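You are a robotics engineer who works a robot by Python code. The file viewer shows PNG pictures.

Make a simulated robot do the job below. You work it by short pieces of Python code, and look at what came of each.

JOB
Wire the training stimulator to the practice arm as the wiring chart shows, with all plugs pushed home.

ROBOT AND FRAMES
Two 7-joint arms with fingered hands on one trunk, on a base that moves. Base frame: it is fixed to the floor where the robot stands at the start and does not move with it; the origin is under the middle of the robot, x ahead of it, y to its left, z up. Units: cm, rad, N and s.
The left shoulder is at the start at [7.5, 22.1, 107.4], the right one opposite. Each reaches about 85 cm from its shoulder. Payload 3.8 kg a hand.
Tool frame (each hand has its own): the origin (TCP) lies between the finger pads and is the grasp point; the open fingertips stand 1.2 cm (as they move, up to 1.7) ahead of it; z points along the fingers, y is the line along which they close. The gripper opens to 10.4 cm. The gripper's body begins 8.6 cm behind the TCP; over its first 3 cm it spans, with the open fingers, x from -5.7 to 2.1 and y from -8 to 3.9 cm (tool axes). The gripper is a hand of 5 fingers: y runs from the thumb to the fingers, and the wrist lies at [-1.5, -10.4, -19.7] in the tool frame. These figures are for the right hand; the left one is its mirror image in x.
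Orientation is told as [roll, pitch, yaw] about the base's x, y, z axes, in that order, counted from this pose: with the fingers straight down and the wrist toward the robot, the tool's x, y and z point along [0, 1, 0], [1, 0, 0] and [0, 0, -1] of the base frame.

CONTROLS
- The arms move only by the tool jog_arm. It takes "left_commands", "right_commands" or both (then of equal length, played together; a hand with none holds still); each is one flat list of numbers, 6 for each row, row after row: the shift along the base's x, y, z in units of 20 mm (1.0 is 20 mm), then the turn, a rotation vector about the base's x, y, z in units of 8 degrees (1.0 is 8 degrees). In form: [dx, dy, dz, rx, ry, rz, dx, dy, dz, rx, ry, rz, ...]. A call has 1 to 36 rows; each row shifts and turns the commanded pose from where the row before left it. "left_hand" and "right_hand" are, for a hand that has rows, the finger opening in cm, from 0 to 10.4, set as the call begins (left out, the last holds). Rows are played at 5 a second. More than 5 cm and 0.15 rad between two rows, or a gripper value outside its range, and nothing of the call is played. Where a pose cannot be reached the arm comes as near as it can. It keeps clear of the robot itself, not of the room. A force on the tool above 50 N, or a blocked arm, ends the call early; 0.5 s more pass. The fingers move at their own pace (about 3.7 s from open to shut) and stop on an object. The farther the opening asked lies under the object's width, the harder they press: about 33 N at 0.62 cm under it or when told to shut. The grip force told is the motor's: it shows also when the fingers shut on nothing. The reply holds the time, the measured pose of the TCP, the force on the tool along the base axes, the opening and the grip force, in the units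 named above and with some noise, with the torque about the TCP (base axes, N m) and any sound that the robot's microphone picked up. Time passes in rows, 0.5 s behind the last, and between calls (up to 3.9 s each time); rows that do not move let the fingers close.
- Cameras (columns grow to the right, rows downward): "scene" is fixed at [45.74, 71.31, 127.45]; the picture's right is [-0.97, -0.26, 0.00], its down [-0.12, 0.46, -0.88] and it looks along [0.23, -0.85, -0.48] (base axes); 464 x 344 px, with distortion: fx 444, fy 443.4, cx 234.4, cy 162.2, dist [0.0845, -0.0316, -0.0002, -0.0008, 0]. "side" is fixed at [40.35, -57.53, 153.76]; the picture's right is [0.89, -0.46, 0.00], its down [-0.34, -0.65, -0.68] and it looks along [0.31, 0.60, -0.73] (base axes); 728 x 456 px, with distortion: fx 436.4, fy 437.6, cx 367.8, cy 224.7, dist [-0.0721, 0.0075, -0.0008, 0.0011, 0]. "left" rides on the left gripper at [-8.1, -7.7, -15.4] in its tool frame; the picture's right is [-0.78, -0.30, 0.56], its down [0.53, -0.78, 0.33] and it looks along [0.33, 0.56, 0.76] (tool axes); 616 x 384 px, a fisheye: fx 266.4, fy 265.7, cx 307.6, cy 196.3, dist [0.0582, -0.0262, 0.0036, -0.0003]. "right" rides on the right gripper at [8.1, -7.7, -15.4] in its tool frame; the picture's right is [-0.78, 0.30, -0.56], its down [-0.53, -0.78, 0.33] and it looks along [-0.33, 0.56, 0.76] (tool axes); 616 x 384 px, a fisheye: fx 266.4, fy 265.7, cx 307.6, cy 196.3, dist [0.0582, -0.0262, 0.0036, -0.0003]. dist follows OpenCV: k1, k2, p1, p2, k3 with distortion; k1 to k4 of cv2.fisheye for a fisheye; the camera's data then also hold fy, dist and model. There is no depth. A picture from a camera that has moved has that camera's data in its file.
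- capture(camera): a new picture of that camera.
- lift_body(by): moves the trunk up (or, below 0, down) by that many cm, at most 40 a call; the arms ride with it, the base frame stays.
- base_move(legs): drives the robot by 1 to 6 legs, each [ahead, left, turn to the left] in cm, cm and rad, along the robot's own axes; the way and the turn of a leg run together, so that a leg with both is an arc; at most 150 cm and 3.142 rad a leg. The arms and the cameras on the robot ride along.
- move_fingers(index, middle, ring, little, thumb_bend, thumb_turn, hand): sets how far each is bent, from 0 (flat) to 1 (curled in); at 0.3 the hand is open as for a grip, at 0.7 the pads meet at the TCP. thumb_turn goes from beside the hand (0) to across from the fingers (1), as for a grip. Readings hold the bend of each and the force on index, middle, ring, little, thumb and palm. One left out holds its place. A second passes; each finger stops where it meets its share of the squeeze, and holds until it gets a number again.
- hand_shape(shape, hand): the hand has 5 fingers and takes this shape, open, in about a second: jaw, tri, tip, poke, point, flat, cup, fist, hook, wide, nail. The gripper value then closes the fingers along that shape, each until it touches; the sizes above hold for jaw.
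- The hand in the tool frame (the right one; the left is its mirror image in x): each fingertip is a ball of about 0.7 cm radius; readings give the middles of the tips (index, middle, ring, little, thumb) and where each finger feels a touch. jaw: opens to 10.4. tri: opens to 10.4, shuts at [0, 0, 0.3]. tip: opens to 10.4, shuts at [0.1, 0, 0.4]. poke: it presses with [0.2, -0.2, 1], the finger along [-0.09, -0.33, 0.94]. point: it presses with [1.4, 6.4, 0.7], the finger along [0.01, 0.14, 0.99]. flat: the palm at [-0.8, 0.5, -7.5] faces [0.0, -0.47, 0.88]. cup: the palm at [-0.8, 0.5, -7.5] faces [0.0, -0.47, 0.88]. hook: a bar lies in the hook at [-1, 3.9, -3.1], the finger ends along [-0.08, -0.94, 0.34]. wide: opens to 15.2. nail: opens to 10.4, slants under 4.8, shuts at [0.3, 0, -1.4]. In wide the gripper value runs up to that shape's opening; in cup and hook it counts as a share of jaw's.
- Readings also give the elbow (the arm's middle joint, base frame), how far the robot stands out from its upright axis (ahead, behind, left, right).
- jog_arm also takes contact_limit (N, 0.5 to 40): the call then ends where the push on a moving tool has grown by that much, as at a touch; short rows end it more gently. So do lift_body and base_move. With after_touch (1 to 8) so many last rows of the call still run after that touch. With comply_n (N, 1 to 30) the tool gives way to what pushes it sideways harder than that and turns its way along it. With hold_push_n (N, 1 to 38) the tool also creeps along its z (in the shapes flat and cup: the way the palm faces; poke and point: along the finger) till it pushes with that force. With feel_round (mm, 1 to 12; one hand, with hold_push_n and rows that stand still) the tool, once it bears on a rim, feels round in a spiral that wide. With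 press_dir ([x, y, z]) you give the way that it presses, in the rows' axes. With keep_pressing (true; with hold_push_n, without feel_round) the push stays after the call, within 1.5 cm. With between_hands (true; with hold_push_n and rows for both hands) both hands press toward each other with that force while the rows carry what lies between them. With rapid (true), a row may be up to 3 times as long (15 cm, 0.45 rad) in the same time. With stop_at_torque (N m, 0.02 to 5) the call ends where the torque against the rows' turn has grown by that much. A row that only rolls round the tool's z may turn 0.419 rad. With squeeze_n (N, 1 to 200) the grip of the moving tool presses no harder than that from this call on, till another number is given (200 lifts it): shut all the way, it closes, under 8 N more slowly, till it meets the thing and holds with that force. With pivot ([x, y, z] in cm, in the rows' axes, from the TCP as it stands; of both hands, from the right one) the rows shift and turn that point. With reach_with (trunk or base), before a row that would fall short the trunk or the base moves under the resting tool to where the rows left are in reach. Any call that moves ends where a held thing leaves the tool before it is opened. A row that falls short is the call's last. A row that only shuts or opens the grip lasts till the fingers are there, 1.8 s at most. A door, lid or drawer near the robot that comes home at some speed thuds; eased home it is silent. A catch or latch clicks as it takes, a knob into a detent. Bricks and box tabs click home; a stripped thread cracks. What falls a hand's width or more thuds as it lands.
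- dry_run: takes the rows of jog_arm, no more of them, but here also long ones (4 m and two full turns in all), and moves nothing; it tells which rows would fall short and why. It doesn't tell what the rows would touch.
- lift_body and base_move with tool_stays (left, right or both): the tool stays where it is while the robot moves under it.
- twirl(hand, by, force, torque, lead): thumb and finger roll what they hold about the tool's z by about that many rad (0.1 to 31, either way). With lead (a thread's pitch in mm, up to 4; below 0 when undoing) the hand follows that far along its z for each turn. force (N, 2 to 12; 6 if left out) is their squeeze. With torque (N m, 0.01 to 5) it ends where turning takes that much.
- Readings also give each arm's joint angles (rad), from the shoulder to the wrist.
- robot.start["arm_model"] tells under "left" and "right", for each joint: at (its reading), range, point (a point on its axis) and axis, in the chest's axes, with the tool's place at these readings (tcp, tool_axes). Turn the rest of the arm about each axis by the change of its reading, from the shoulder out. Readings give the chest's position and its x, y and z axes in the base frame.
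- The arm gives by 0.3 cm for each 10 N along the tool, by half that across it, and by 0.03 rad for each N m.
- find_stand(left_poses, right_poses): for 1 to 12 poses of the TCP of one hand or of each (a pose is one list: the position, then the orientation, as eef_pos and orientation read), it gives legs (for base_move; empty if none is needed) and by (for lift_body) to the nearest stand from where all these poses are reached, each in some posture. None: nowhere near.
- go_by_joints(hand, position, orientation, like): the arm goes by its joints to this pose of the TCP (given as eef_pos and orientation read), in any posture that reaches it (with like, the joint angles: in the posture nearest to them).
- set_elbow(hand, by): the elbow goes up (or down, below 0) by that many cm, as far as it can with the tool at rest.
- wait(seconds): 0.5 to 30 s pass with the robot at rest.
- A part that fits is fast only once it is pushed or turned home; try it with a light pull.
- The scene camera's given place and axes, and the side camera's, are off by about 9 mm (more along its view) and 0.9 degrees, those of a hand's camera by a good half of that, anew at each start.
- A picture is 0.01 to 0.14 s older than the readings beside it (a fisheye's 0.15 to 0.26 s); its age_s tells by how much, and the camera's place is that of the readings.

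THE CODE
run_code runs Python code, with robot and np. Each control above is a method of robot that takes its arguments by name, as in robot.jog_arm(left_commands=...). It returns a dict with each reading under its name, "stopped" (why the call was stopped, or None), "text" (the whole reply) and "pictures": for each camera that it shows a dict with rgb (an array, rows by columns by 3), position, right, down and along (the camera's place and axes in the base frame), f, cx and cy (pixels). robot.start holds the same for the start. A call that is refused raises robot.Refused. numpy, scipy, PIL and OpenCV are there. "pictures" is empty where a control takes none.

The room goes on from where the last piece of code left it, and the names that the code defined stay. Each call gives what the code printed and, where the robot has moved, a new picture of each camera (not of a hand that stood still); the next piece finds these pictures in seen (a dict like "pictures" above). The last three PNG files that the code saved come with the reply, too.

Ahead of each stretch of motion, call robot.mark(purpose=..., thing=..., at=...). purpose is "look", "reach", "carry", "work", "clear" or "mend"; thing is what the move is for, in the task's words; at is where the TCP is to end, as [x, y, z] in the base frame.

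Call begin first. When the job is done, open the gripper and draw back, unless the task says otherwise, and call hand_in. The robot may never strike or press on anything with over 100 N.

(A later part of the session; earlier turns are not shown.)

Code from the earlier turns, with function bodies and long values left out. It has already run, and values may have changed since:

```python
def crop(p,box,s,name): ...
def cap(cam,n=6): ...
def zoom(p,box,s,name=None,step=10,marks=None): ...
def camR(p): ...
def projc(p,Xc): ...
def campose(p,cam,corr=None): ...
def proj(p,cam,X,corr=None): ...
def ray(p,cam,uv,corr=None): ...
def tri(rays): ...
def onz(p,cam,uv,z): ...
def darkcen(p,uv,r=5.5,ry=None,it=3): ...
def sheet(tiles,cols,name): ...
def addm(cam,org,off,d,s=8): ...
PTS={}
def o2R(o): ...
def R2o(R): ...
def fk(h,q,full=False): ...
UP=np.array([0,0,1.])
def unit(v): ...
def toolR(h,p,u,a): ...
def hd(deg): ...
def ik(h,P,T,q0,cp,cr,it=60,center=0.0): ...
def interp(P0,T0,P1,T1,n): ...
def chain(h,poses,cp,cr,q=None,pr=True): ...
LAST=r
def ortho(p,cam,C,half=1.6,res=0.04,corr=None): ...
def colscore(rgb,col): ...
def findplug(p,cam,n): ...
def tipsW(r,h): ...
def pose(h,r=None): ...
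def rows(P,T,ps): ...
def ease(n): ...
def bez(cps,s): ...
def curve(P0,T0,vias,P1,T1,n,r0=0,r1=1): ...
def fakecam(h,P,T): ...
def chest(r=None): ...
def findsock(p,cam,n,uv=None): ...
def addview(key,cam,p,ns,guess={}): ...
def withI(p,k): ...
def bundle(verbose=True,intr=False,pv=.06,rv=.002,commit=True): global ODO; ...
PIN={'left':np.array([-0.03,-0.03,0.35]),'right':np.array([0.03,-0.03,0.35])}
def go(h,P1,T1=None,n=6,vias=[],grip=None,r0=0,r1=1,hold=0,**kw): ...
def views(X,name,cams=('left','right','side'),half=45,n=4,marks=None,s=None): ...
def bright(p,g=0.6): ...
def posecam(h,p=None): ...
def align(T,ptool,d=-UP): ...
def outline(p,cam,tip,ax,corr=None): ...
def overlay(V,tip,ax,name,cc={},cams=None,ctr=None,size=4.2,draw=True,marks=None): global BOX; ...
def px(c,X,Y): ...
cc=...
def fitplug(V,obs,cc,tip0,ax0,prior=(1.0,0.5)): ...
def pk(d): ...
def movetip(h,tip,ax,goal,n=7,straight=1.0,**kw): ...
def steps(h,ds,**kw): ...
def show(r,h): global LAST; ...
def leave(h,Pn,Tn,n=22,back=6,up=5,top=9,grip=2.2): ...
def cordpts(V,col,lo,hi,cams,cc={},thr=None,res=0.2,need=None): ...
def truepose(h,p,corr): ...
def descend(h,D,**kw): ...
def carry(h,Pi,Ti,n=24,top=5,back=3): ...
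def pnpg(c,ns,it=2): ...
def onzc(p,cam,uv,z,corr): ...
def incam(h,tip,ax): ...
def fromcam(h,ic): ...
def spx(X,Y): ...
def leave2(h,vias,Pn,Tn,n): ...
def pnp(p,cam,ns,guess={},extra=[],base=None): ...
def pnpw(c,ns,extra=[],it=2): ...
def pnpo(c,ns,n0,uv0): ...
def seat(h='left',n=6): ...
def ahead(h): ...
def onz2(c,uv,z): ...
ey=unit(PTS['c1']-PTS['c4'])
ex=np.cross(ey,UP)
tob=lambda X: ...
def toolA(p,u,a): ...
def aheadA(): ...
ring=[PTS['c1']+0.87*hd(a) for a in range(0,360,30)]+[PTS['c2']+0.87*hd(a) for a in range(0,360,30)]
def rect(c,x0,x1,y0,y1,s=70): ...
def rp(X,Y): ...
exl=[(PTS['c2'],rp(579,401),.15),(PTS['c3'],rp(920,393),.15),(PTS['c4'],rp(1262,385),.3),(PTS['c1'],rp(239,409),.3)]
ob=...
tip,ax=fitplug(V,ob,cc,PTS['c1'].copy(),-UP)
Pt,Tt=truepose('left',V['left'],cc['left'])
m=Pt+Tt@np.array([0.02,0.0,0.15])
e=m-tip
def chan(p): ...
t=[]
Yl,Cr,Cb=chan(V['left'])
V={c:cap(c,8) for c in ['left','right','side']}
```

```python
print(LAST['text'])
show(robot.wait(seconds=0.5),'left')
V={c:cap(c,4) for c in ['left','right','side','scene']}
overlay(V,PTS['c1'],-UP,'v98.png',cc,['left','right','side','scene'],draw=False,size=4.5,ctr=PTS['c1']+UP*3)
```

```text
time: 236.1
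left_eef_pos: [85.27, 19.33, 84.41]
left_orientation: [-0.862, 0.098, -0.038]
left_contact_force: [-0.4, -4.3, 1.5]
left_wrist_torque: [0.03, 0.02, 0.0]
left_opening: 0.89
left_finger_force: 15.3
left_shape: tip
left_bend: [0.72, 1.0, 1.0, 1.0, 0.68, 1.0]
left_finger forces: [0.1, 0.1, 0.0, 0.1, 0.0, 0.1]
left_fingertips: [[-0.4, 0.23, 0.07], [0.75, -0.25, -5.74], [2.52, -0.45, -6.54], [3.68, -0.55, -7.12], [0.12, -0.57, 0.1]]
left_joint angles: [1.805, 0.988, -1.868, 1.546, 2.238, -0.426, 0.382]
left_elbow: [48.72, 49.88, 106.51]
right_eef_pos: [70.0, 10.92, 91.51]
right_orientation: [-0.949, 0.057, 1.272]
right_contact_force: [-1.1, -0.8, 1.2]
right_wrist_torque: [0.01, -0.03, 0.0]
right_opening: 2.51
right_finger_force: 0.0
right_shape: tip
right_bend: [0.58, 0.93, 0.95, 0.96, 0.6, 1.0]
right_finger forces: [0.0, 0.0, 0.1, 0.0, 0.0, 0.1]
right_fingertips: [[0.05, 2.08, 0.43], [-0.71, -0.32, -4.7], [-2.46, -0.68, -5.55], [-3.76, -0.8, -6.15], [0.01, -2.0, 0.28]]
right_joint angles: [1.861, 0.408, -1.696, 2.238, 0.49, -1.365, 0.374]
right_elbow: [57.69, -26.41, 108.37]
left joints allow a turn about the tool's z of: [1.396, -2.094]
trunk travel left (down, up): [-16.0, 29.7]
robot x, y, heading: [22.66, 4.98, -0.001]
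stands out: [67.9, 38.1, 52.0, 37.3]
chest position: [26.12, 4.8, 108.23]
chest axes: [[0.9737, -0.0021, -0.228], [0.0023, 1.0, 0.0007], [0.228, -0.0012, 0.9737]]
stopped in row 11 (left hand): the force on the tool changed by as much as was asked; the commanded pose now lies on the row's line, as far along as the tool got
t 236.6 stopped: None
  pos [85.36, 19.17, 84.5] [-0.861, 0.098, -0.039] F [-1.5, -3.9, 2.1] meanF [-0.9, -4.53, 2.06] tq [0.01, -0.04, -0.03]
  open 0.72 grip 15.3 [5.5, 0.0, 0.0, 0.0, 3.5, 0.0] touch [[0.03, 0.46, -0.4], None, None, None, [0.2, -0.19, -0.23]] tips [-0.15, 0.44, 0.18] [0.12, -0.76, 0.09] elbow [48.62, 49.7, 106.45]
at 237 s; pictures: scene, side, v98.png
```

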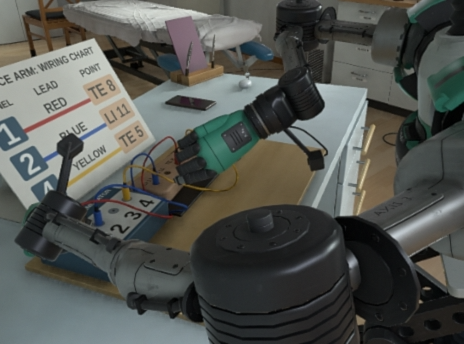

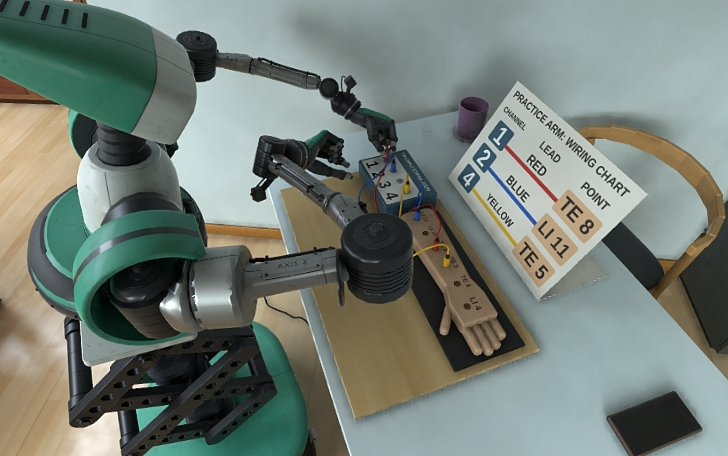

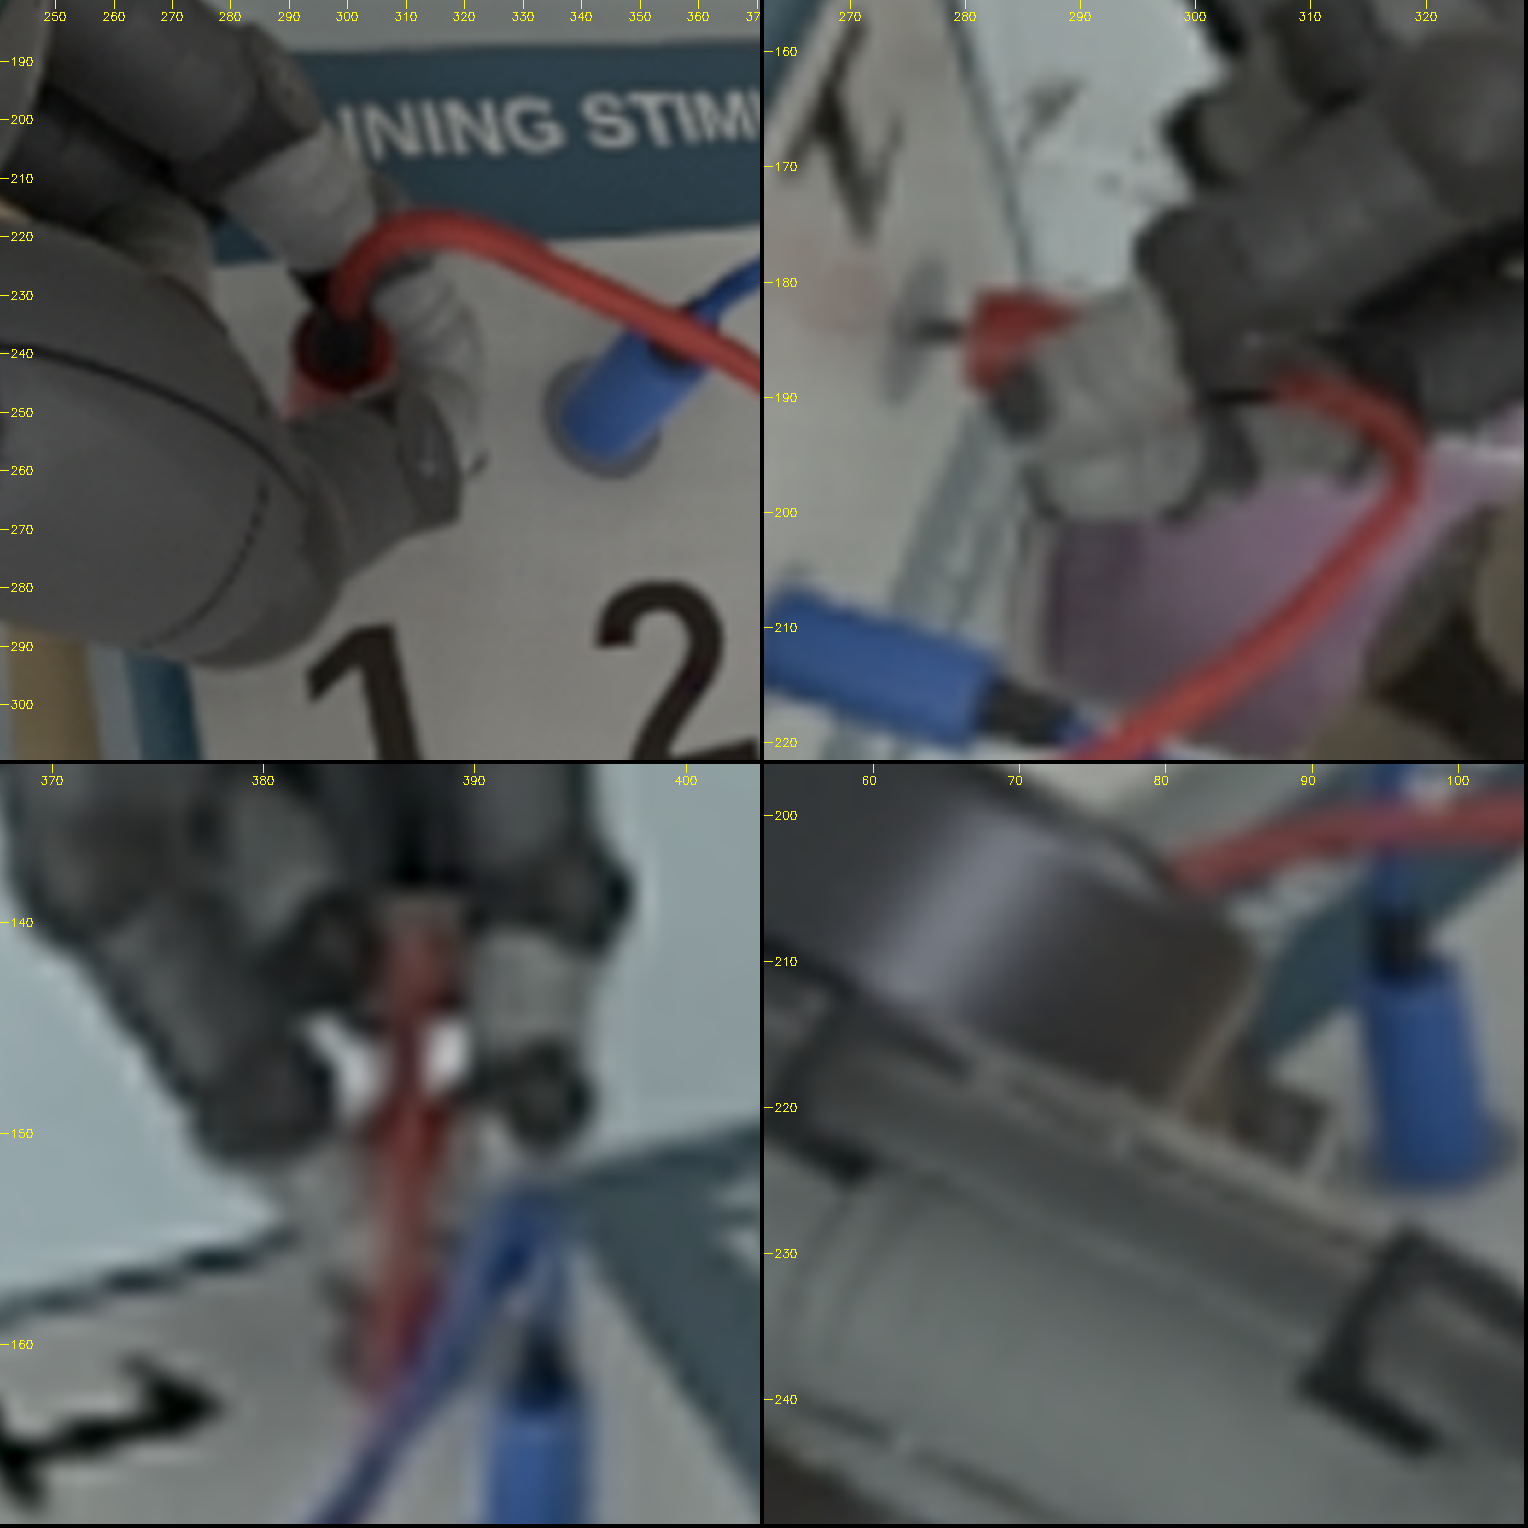

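```python
robot.mark(purpose='mend',thing='red plug in channel 1',at=[85.4,19.8,84.2])
d=steps('left',[(0,0.05,0),(0,0.05,-0.05),(0.02,0.1,-0.1),(0.03,0.1,-0.1),(0,0,0),(0,0,0)],left_hand=1.8)
V={c:cap(c,5) for c in ['left','right']}
pnpw('left',[],extra=[(PTS['c2'],np.array([346.3,253.2]),3)],it=1)
overlay(V,PTS['c1'],-UP,'v99.png',cc,['left','right'],draw=False,size=4.5,ctr=PTS['c1']+UP*3)
```

```text
t 239.6 stopped: None
  pos [85.48, 19.76, 84.18] [-0.86, 0.098, -0.034] F [0.3, -0.2, 0.4] meanF [-0.11, 0.13, -0.08] tq [0.04, 0.01, -0.01]
  open 1.72 grip 0.1 [0.0, 0.0, 0.0, 0.0, 0.0, 0.0] touch None tips [-0.08, 1.59, 0.38] [0.1, -1.69, 0.32] elbow [48.57, 49.97, 106.07]
  moved [ 0.12  0.59 -0.32]
left shift world [-0.076  0.566  0.081] [-0.12  -0.031 -0.016] post [[1.7, -1.0]]
at 240 s; pictures: scene, left, side, v99.png
```

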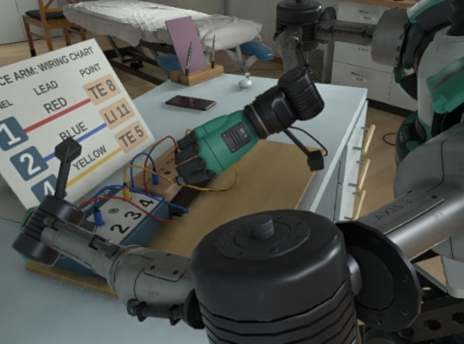

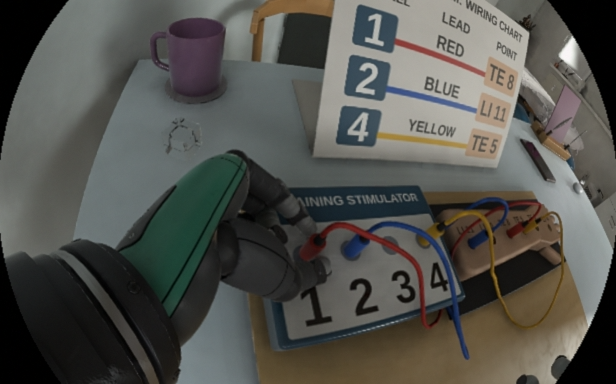

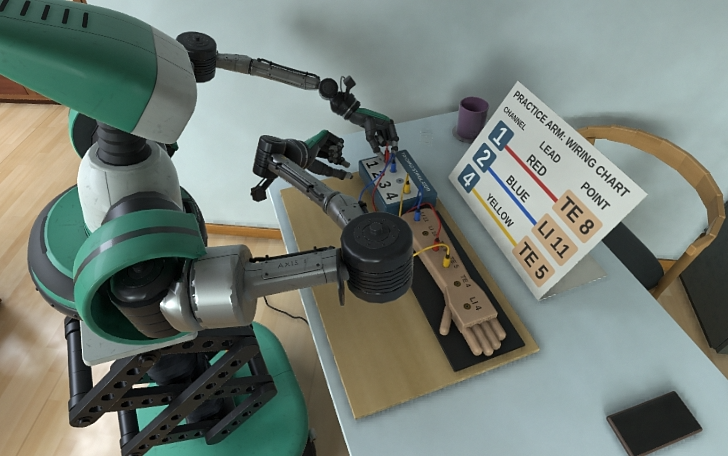

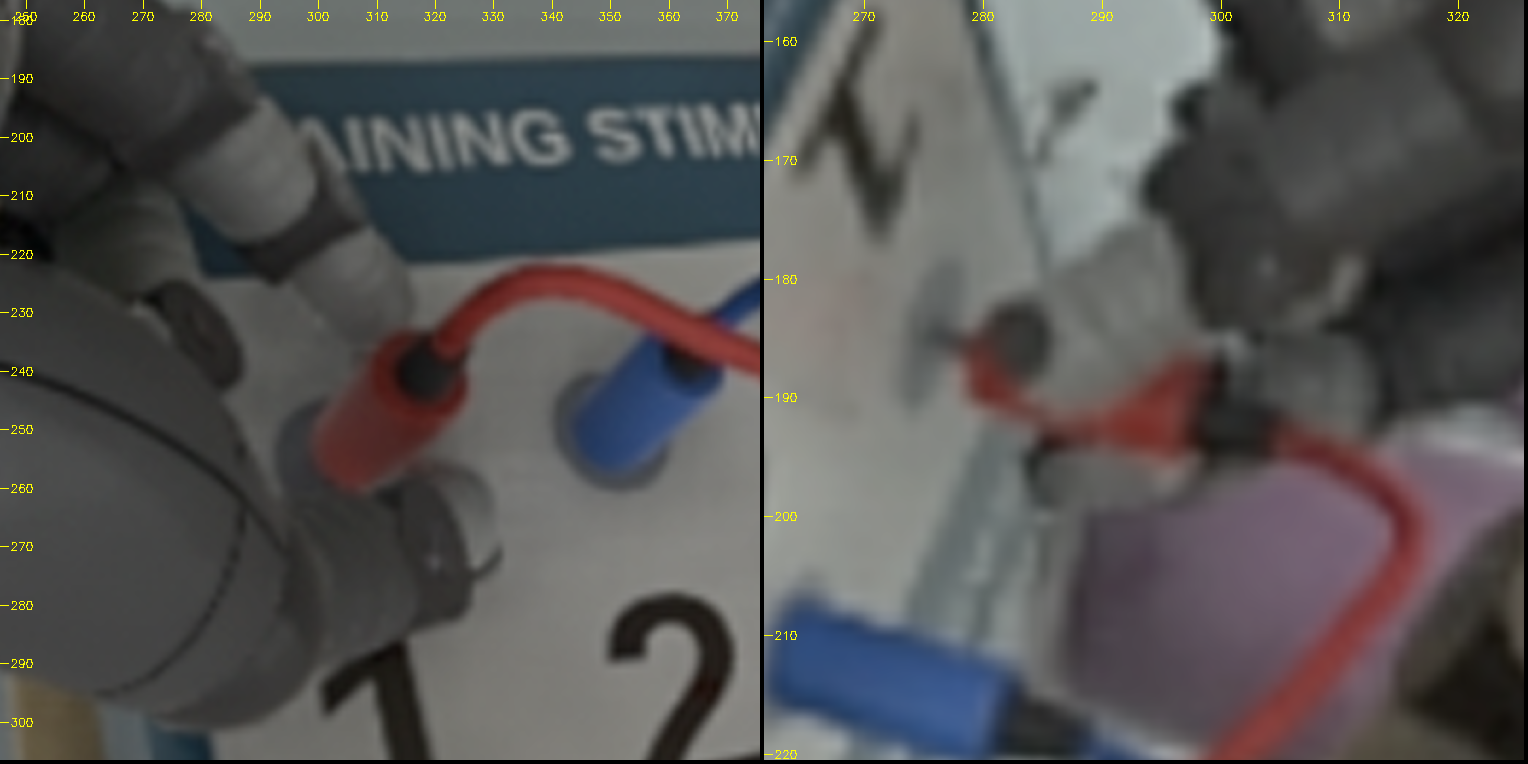

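```python
pnpw('left',[],extra=[(PTS['c2'],px('left',613,432),.2),(PTS['c1'],px('left',335,457),.3)],it=1)
Pt,Tt=truepose('left',V['left'],cc['left']); e=Pt+Tt@PIN['left']-PTS['c1']; print(e,Pt-pose('left')[0])
robot.mark(purpose='work',thing='red plug into channel 1',at=[85.45,19.8,83.3])
sy=float(np.clip(0.08-e[1],-0.15,0.15))
d=steps('left',[(0,sy,0)]+[(0,0,0)]*5,left_hand=0,squeeze_n=20); print(aheadA())
V={c:cap(c,4) for c in ['left','right']}
overlay(V,PTS['c1'],-UP,'v100.png',cc,['left','right'],draw=False,size=4.5,ctr=PTS['c1']+UP*3)
```

```text
left shift world [-0.024  0.446 -0.436] [0.071 0.022 0.101] post [[-0.2, -0.0], [0.3, 0.0]]
[-0.068 -0.301  1.912] [-0.16   0.479 -0.344]
t 241.2 stopped: None
  pos [85.4, 20.02, 84.14] [-0.86, 0.098, -0.034] F [1.2, -0.5, -0.1] meanF [0.18, -0.47, 0.39] tq [0.0, -0.03, 0.02]
  open 0.79 grip 19.7 [18.8, 0.0, 0.0, 0.1, 18.0, 0.0] touch [[0.07, 0.63, 0.4], None, None, None, [-0.02, -0.63, 0.16]] tips [-0.11, 1.08, 0.48] [0.04, -0.95, 0.16] elbow [48.3, 49.7, 106.12]
  moved [-0.08  0.26 -0.04]
-0.06987362940062725
at 241 s; pictures: scene, left, side, v100.png
```

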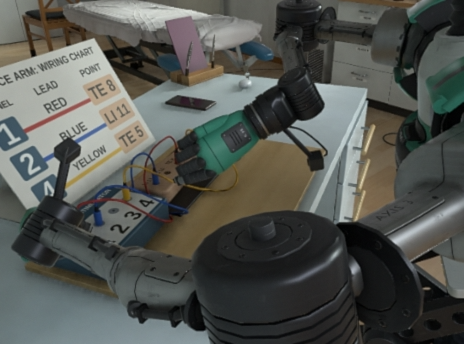

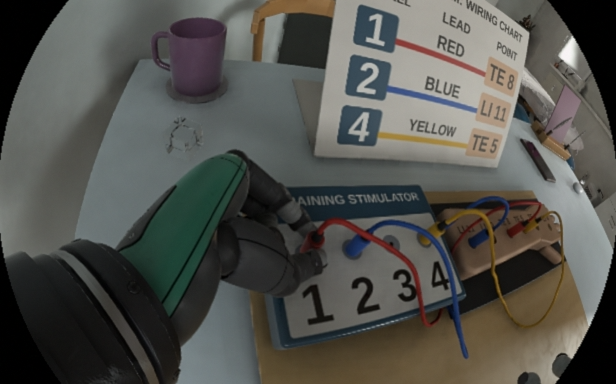

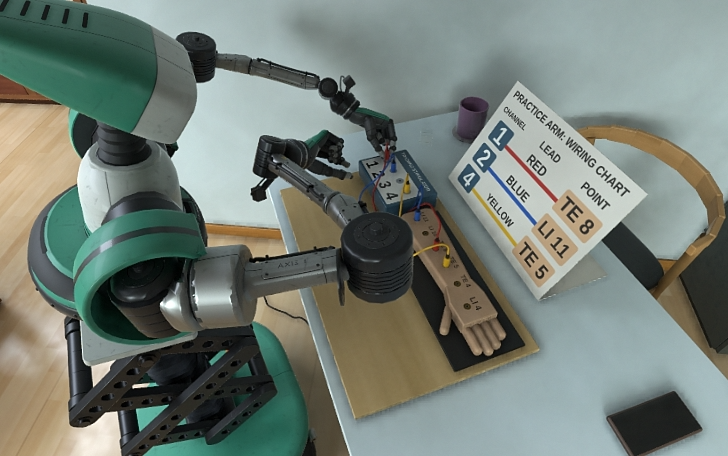

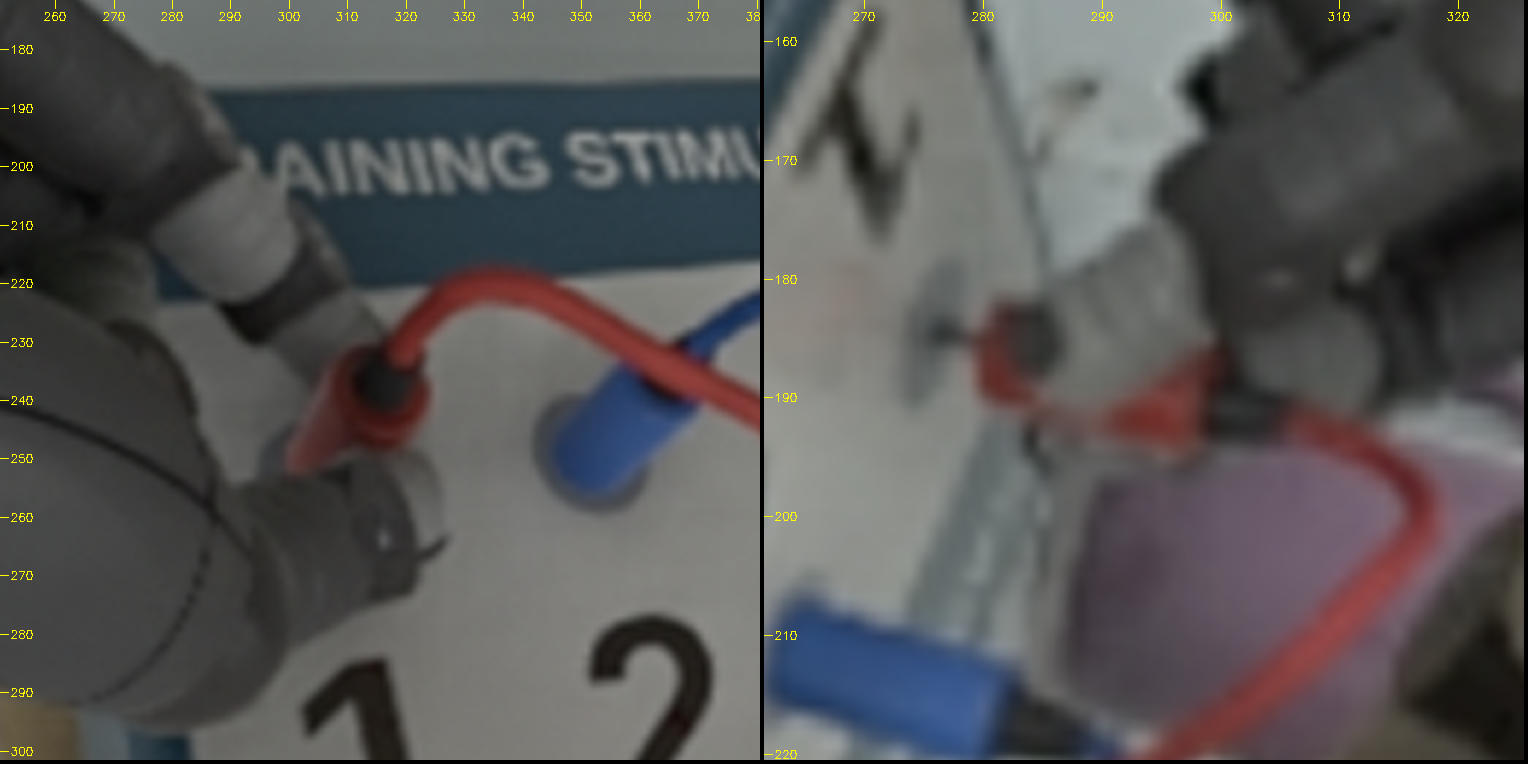

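```python
d=steps('left',[(0,0.008,-0.2)]*9+[(0,0,0)]*2,contact_limit=22); print(aheadA())
V={c:cap(c,6) for c in ['left','right']}
overlay(V,PTS['c1'],-UP,'v101.png',cc,['left','right'],draw=False,size=4.5,ctr=PTS['c1']+UP*2)
```

```text
t 243.7 stopped: None
  pos [85.62, 19.9, 83.32] [-0.869, 0.087, -0.034] F [-1.2, -2.3, 13.4] meanF [-1.27, -1.0, 12.88] tq [0.0, 0.0, -0.01]
  open 0.8 grip 20.0 [18.5, 0.0, 0.0, 0.0, 20.4, 0.0] touch [[-0.05, 0.64, 0.41], None, None, None, [-0.18, -0.72, 0.27]] tips [-0.03, 1.0, 0.28] [-0.27, -1.13, 0.33] elbow [48.4, 49.99, 105.54]
 * heard: snap
  moved [ 0.22 -0.12 -0.82]
0.0025904976691487336
at 244 s; pictures: scene, left, side, v101.png
```

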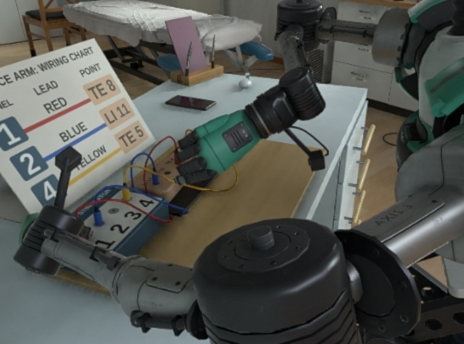

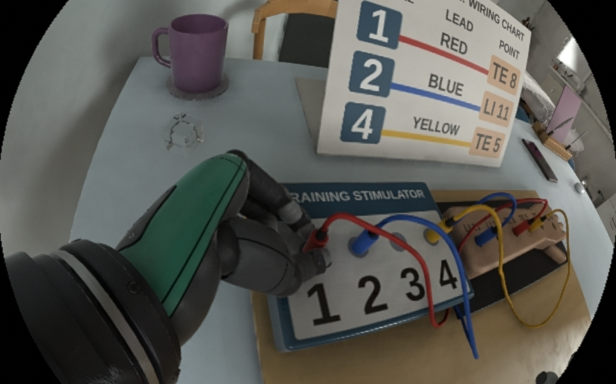

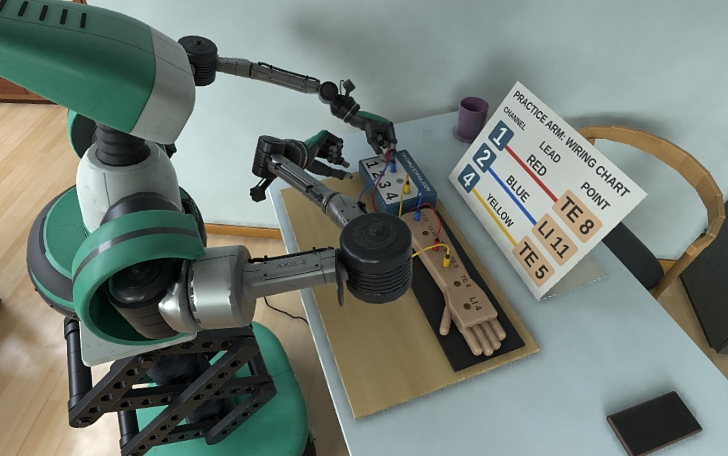

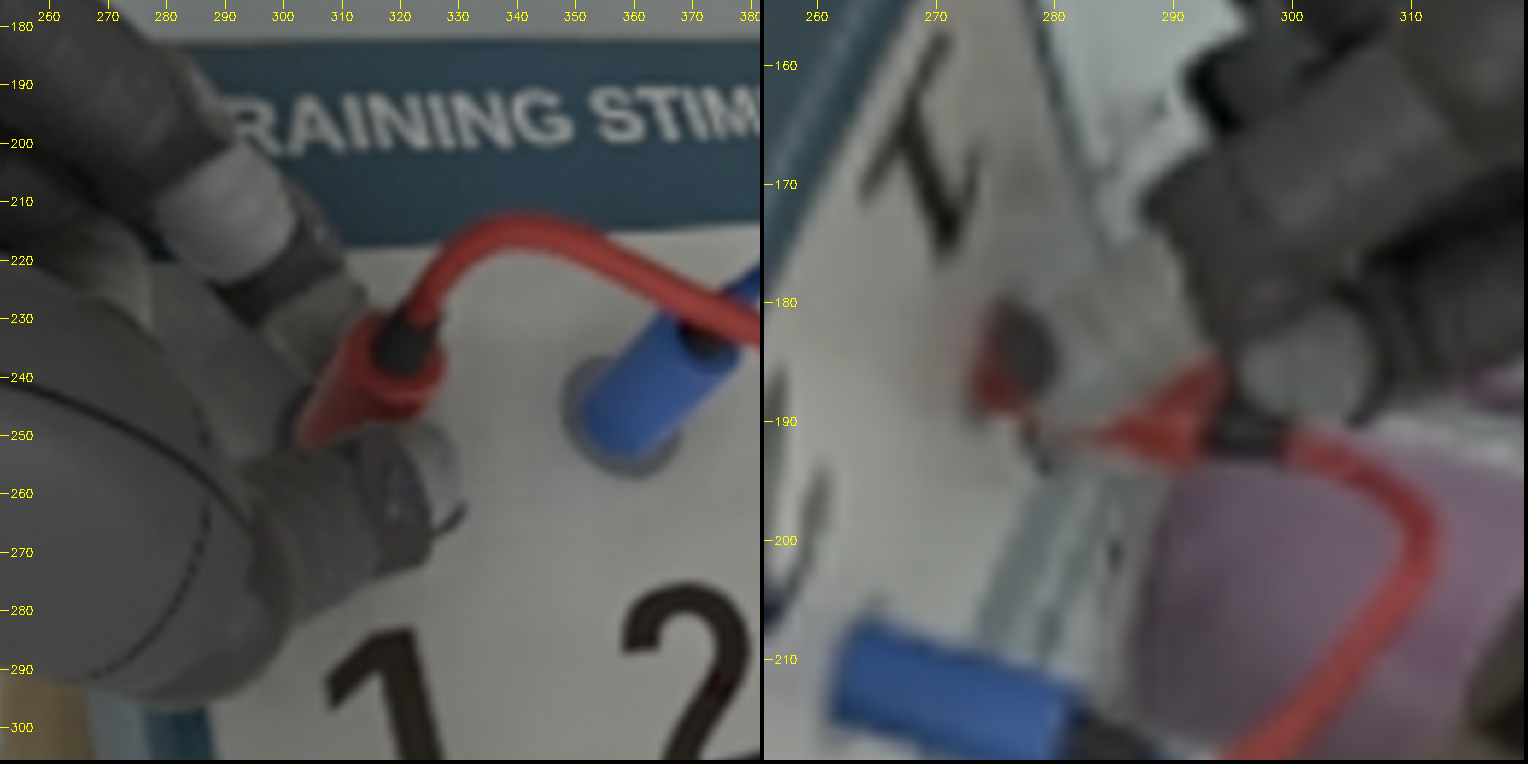

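```python
robot.mark(purpose='work',thing='red plug in channel 1 (light pull check)',at=[85.5,20.0,83.7])
d=steps('left',[(0,-0.015,0.27)]*4+[(0,0,0)]*2)
fz=LAST['left_mean force'][2]
if fz>-1.5:
    d=steps('left',[(0,0,0.08)]*5+[(0,0,0)]*2,contact_limit=float(max(1.5,fz+2.3)))
V={c:cap(c,6) for c in ['left','right']}
overlay(V,PTS['c1'],-UP,'v102.png',cc,['left','right'],draw=False,size=4.5,ctr=PTS['c1']+UP*2)
```

```text
t 245.0 stopped: None
  pos [85.53, 19.95, 83.33] [-0.86, 0.095, -0.037] F [0.4, -2.1, 1.3] meanF [-1.02, -1.26, 1.94] tq [0.02, -0.02, -0.02]
  open 0.8 grip 19.8 [18.9, 0.0, 0.0, 0.0, 19.3, 0.1] touch [[-0.09, 0.61, 0.41], None, None, None, [0.04, -0.61, 0.16]] tips [-0.07, 0.99, 0.34] [0.06, -1.2, 0.13] elbow [48.21, 49.92, 105.72]
  moved [-0.09  0.05  0.01]
t 246.6 stopped: None
  pos [85.43, 19.96, 83.49] [-0.862, 0.099, -0.037] F [-2.2, -2.5, -1.1] meanF [-1.43, -1.86, 0.06] tq [0.03, 0.03, 0.01]
  open 0.75 grip 19.9 [16.2, 0.1, 0.0, 0.1, 17.5, 0.0] touch [[-0.12, 0.55, 0.39], None, None, None, [0.12, -0.66, 0.2]] tips [-0.07, 0.99, 0.34] [0.13, -1.05, 0.2] elbow [48.28, 50.0, 105.83]
  moved [-0.1   0.01  0.16]
at 247 s; pictures: scene, left, side, v102.png
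```

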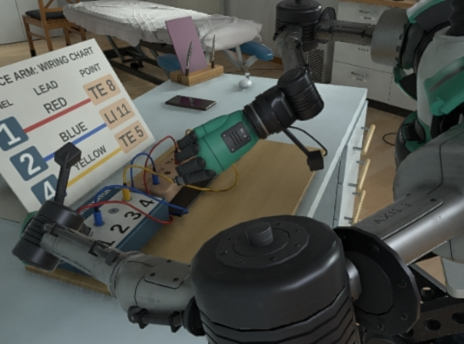

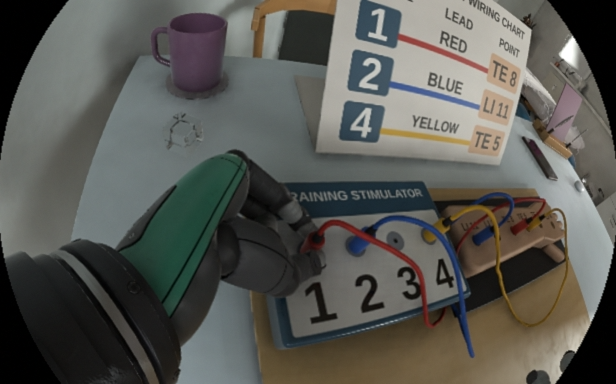

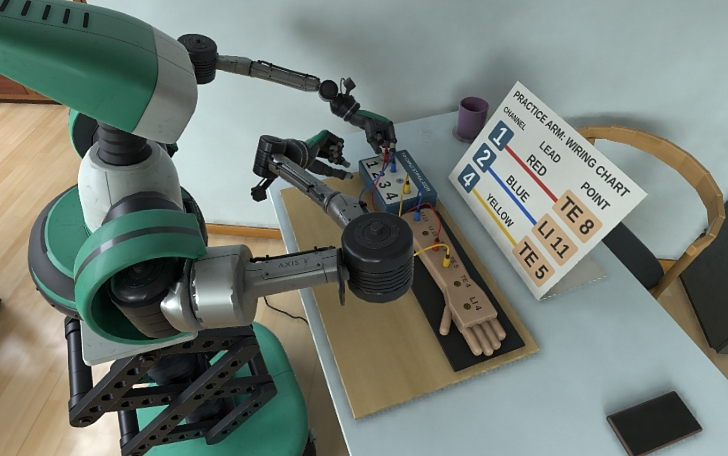

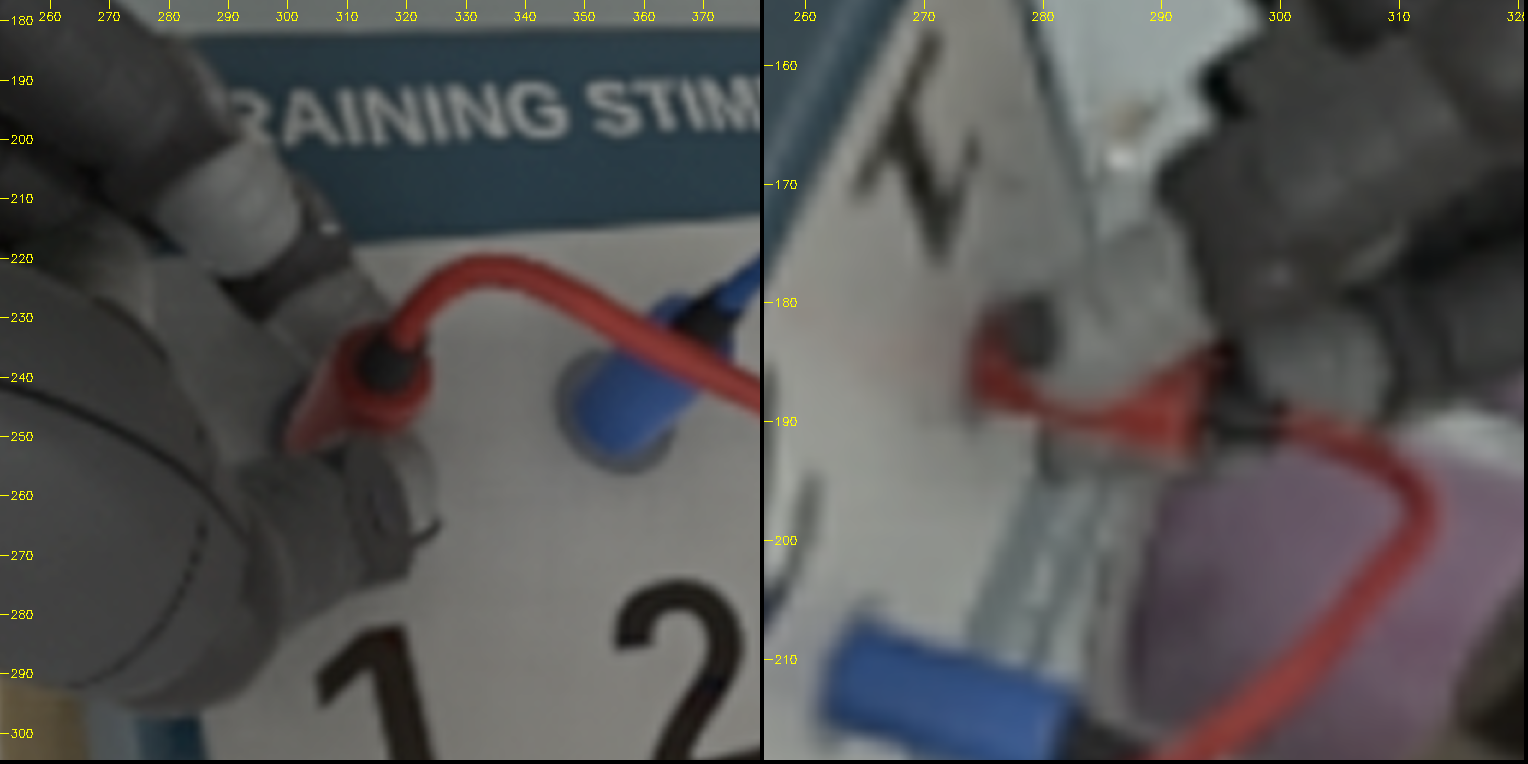

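```python
d=steps('left',[(-0.01,0,0.07)]*5+[(0,0,0)]*2,contact_limit=2.2)
V={c:cap(c,6) for c in ['left','right']}
overlay(V,PTS['c1'],-UP,'v103.png',cc,['left','right'],draw=False,size=4.5,ctr=PTS['c1']+UP*2)
PL,TL=pose('left')
ll,ps=leave2('left',[PL+[-1,9,5]],np.array([77.,35.,93.]),TL,12)
print(np.round([p for p,_ in ps],1)); print(robot.dry_run(left_commands=ll)['text'])
```

```text
t 248.1 stopped: stopped in row 5 (left hand): the force on the tool changed by as much as was asked; the commanded pose now lies on the row's line, as far along as the tool got
  pos [85.46, 19.9, 83.81] [-0.862, 0.096, -0.034] F [-0.8, 0.2, 0.2] meanF None tq [0.03, 0.04, -0.01]
  open 0.76 grip 19.5 [17.5, 0.0, 0.0, 0.0, 18.2, 0.0] touch [[-0.14, 0.63, 0.41], None, None, None, [-0.01, -0.68, 0.15]] tips [-0.07, 0.99, 0.34] [0.13, -1.05, 0.2] elbow [48.28, 50.0, 105.83]
  moved [ 0.03 -0.06  0.32]
[[85.5 19.9 83.8]
 [85.5 19.9 83.8]
 [85.5 19.9 83.8]
 [85.5 20.3 84. ]
 [85.6 21.2 84.4]
 [85.7 22.3 84.9]
 [85.5 23.4 85.6]
 [85.  24.8 86.4]
 [84.4 26.2 87.3]
 [83.7 27.5 88.1]
 [82.9 28.8 88.9]
 [82.  30.  89.7]
 [81.  31.2 90.5]
 [79.9 32.4 91.2]
 [78.8 33.4 91.9]
 [77.9 34.2 92.5]
 [77.3 34.7 92.8]
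 [77.  35.  93. ]]
every row is in reach
left fingertips at the last pose, as now bent (base frame): [[78.1, 34.7, 92.7], [77.4, 40.1, 96.1], [77.1, 41.8, 95.2], [76.9, 43.0, 94.8], [76.0, 35.1, 92.8]]
at 248 s; pictures: scene, side, v103.png
```

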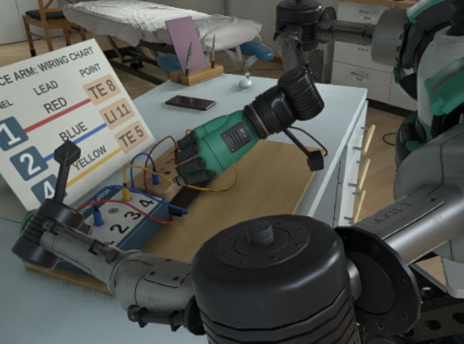

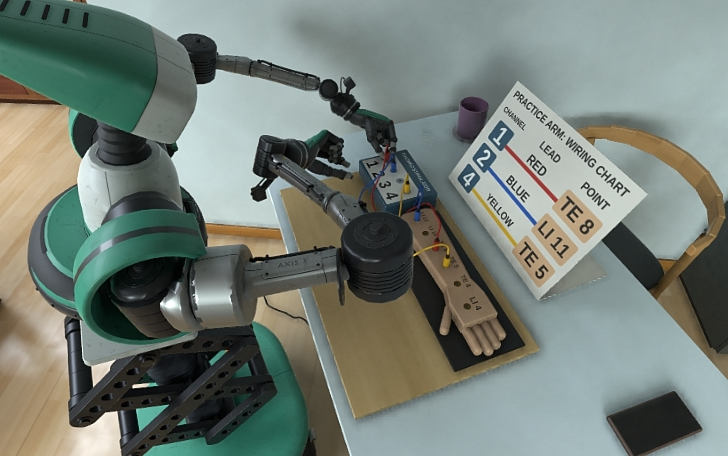

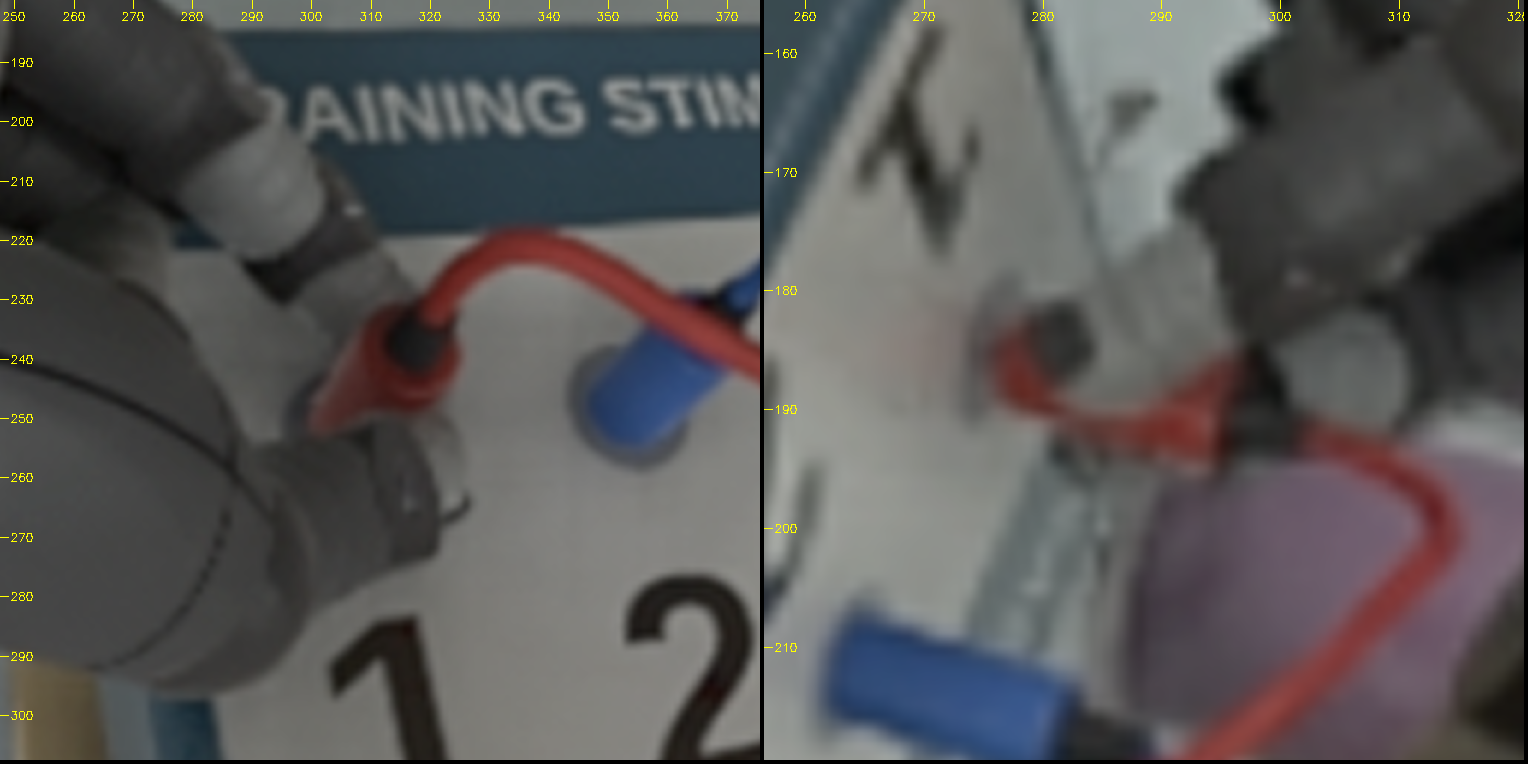

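```python
show(robot.wait(seconds=0.8),'left')
V={c:cap(c,6) for c in ['left','right']}
overlay(V,PTS['c1'],-UP,'v104.png',cc,['left','right'],draw=False,size=4.5,ctr=PTS['c1']+UP*2)
```

```text
t 248.9 stopped: None
  pos [85.48, 19.95, 83.77] [-0.86, 0.099, -0.036] F [0.2, -0.3, 0.4] meanF [-0.03, -0.21, 0.01] tq [0.01, -0.03, -0.04]
  open 0.75 grip 20.0 [18.0, 0.1, 0.0, 0.1, 18.1, 0.0] touch [[-0.03, 0.57, 0.37], None, None, None, [-0.19, -0.53, 0.23]] tips [-0.26, 0.96, 0.4] [-0.14, -1.04, 0.29] elbow [48.28, 50.0, 105.83]
at 249 s; pictures: scene, side, v104.png
```

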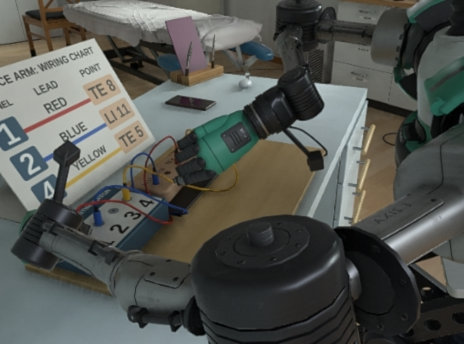

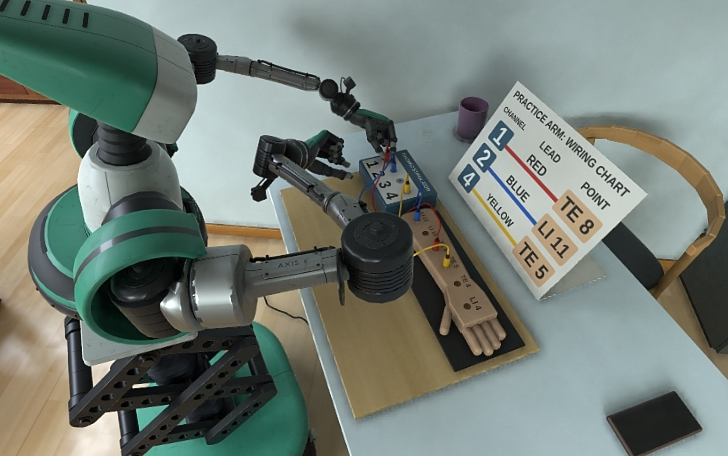

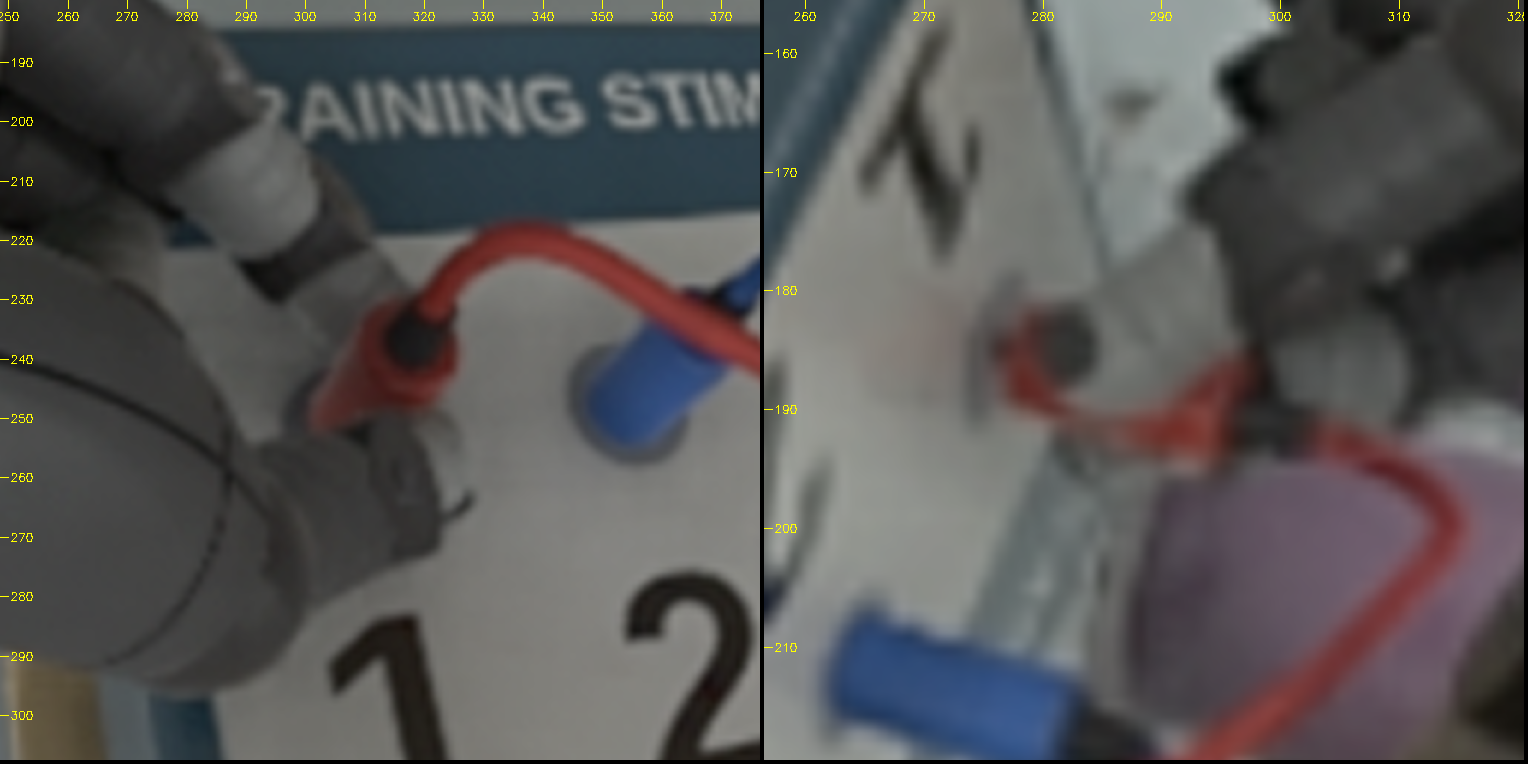

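```python
d=steps('left',[(0,0,0.08)]*5+[(0,0,0)]*3)
V={c:cap(c,6) for c in ['left','right']}
overlay(V,PTS['c1'],-UP,'v105.png',cc,['left','right'],draw=False,size=4.5,ctr=PTS['c1']+UP*2)
```

```text
t 250.6 stopped: None
  pos [85.6, 19.84, 84.2] [-0.862, 0.097, -0.035] F [0.2, -0.1, 0.6] meanF [-0.13, -0.5, -0.05] tq [0.03, -0.02, 0.02]
  open 0.75 grip 20.0 [18.1, 0.0, 0.0, 0.0, 18.0, 0.0] touch [[-0.06, 0.59, 0.35], None, None, None, [-0.1, -0.59, 0.17]] tips [-0.26, 0.96, 0.4] [-0.14, -1.04, 0.29] elbow [48.25, 49.95, 106.22]
  moved [ 0.12 -0.11  0.43]
at 251 s; pictures: scene, left, side, v105.png
```

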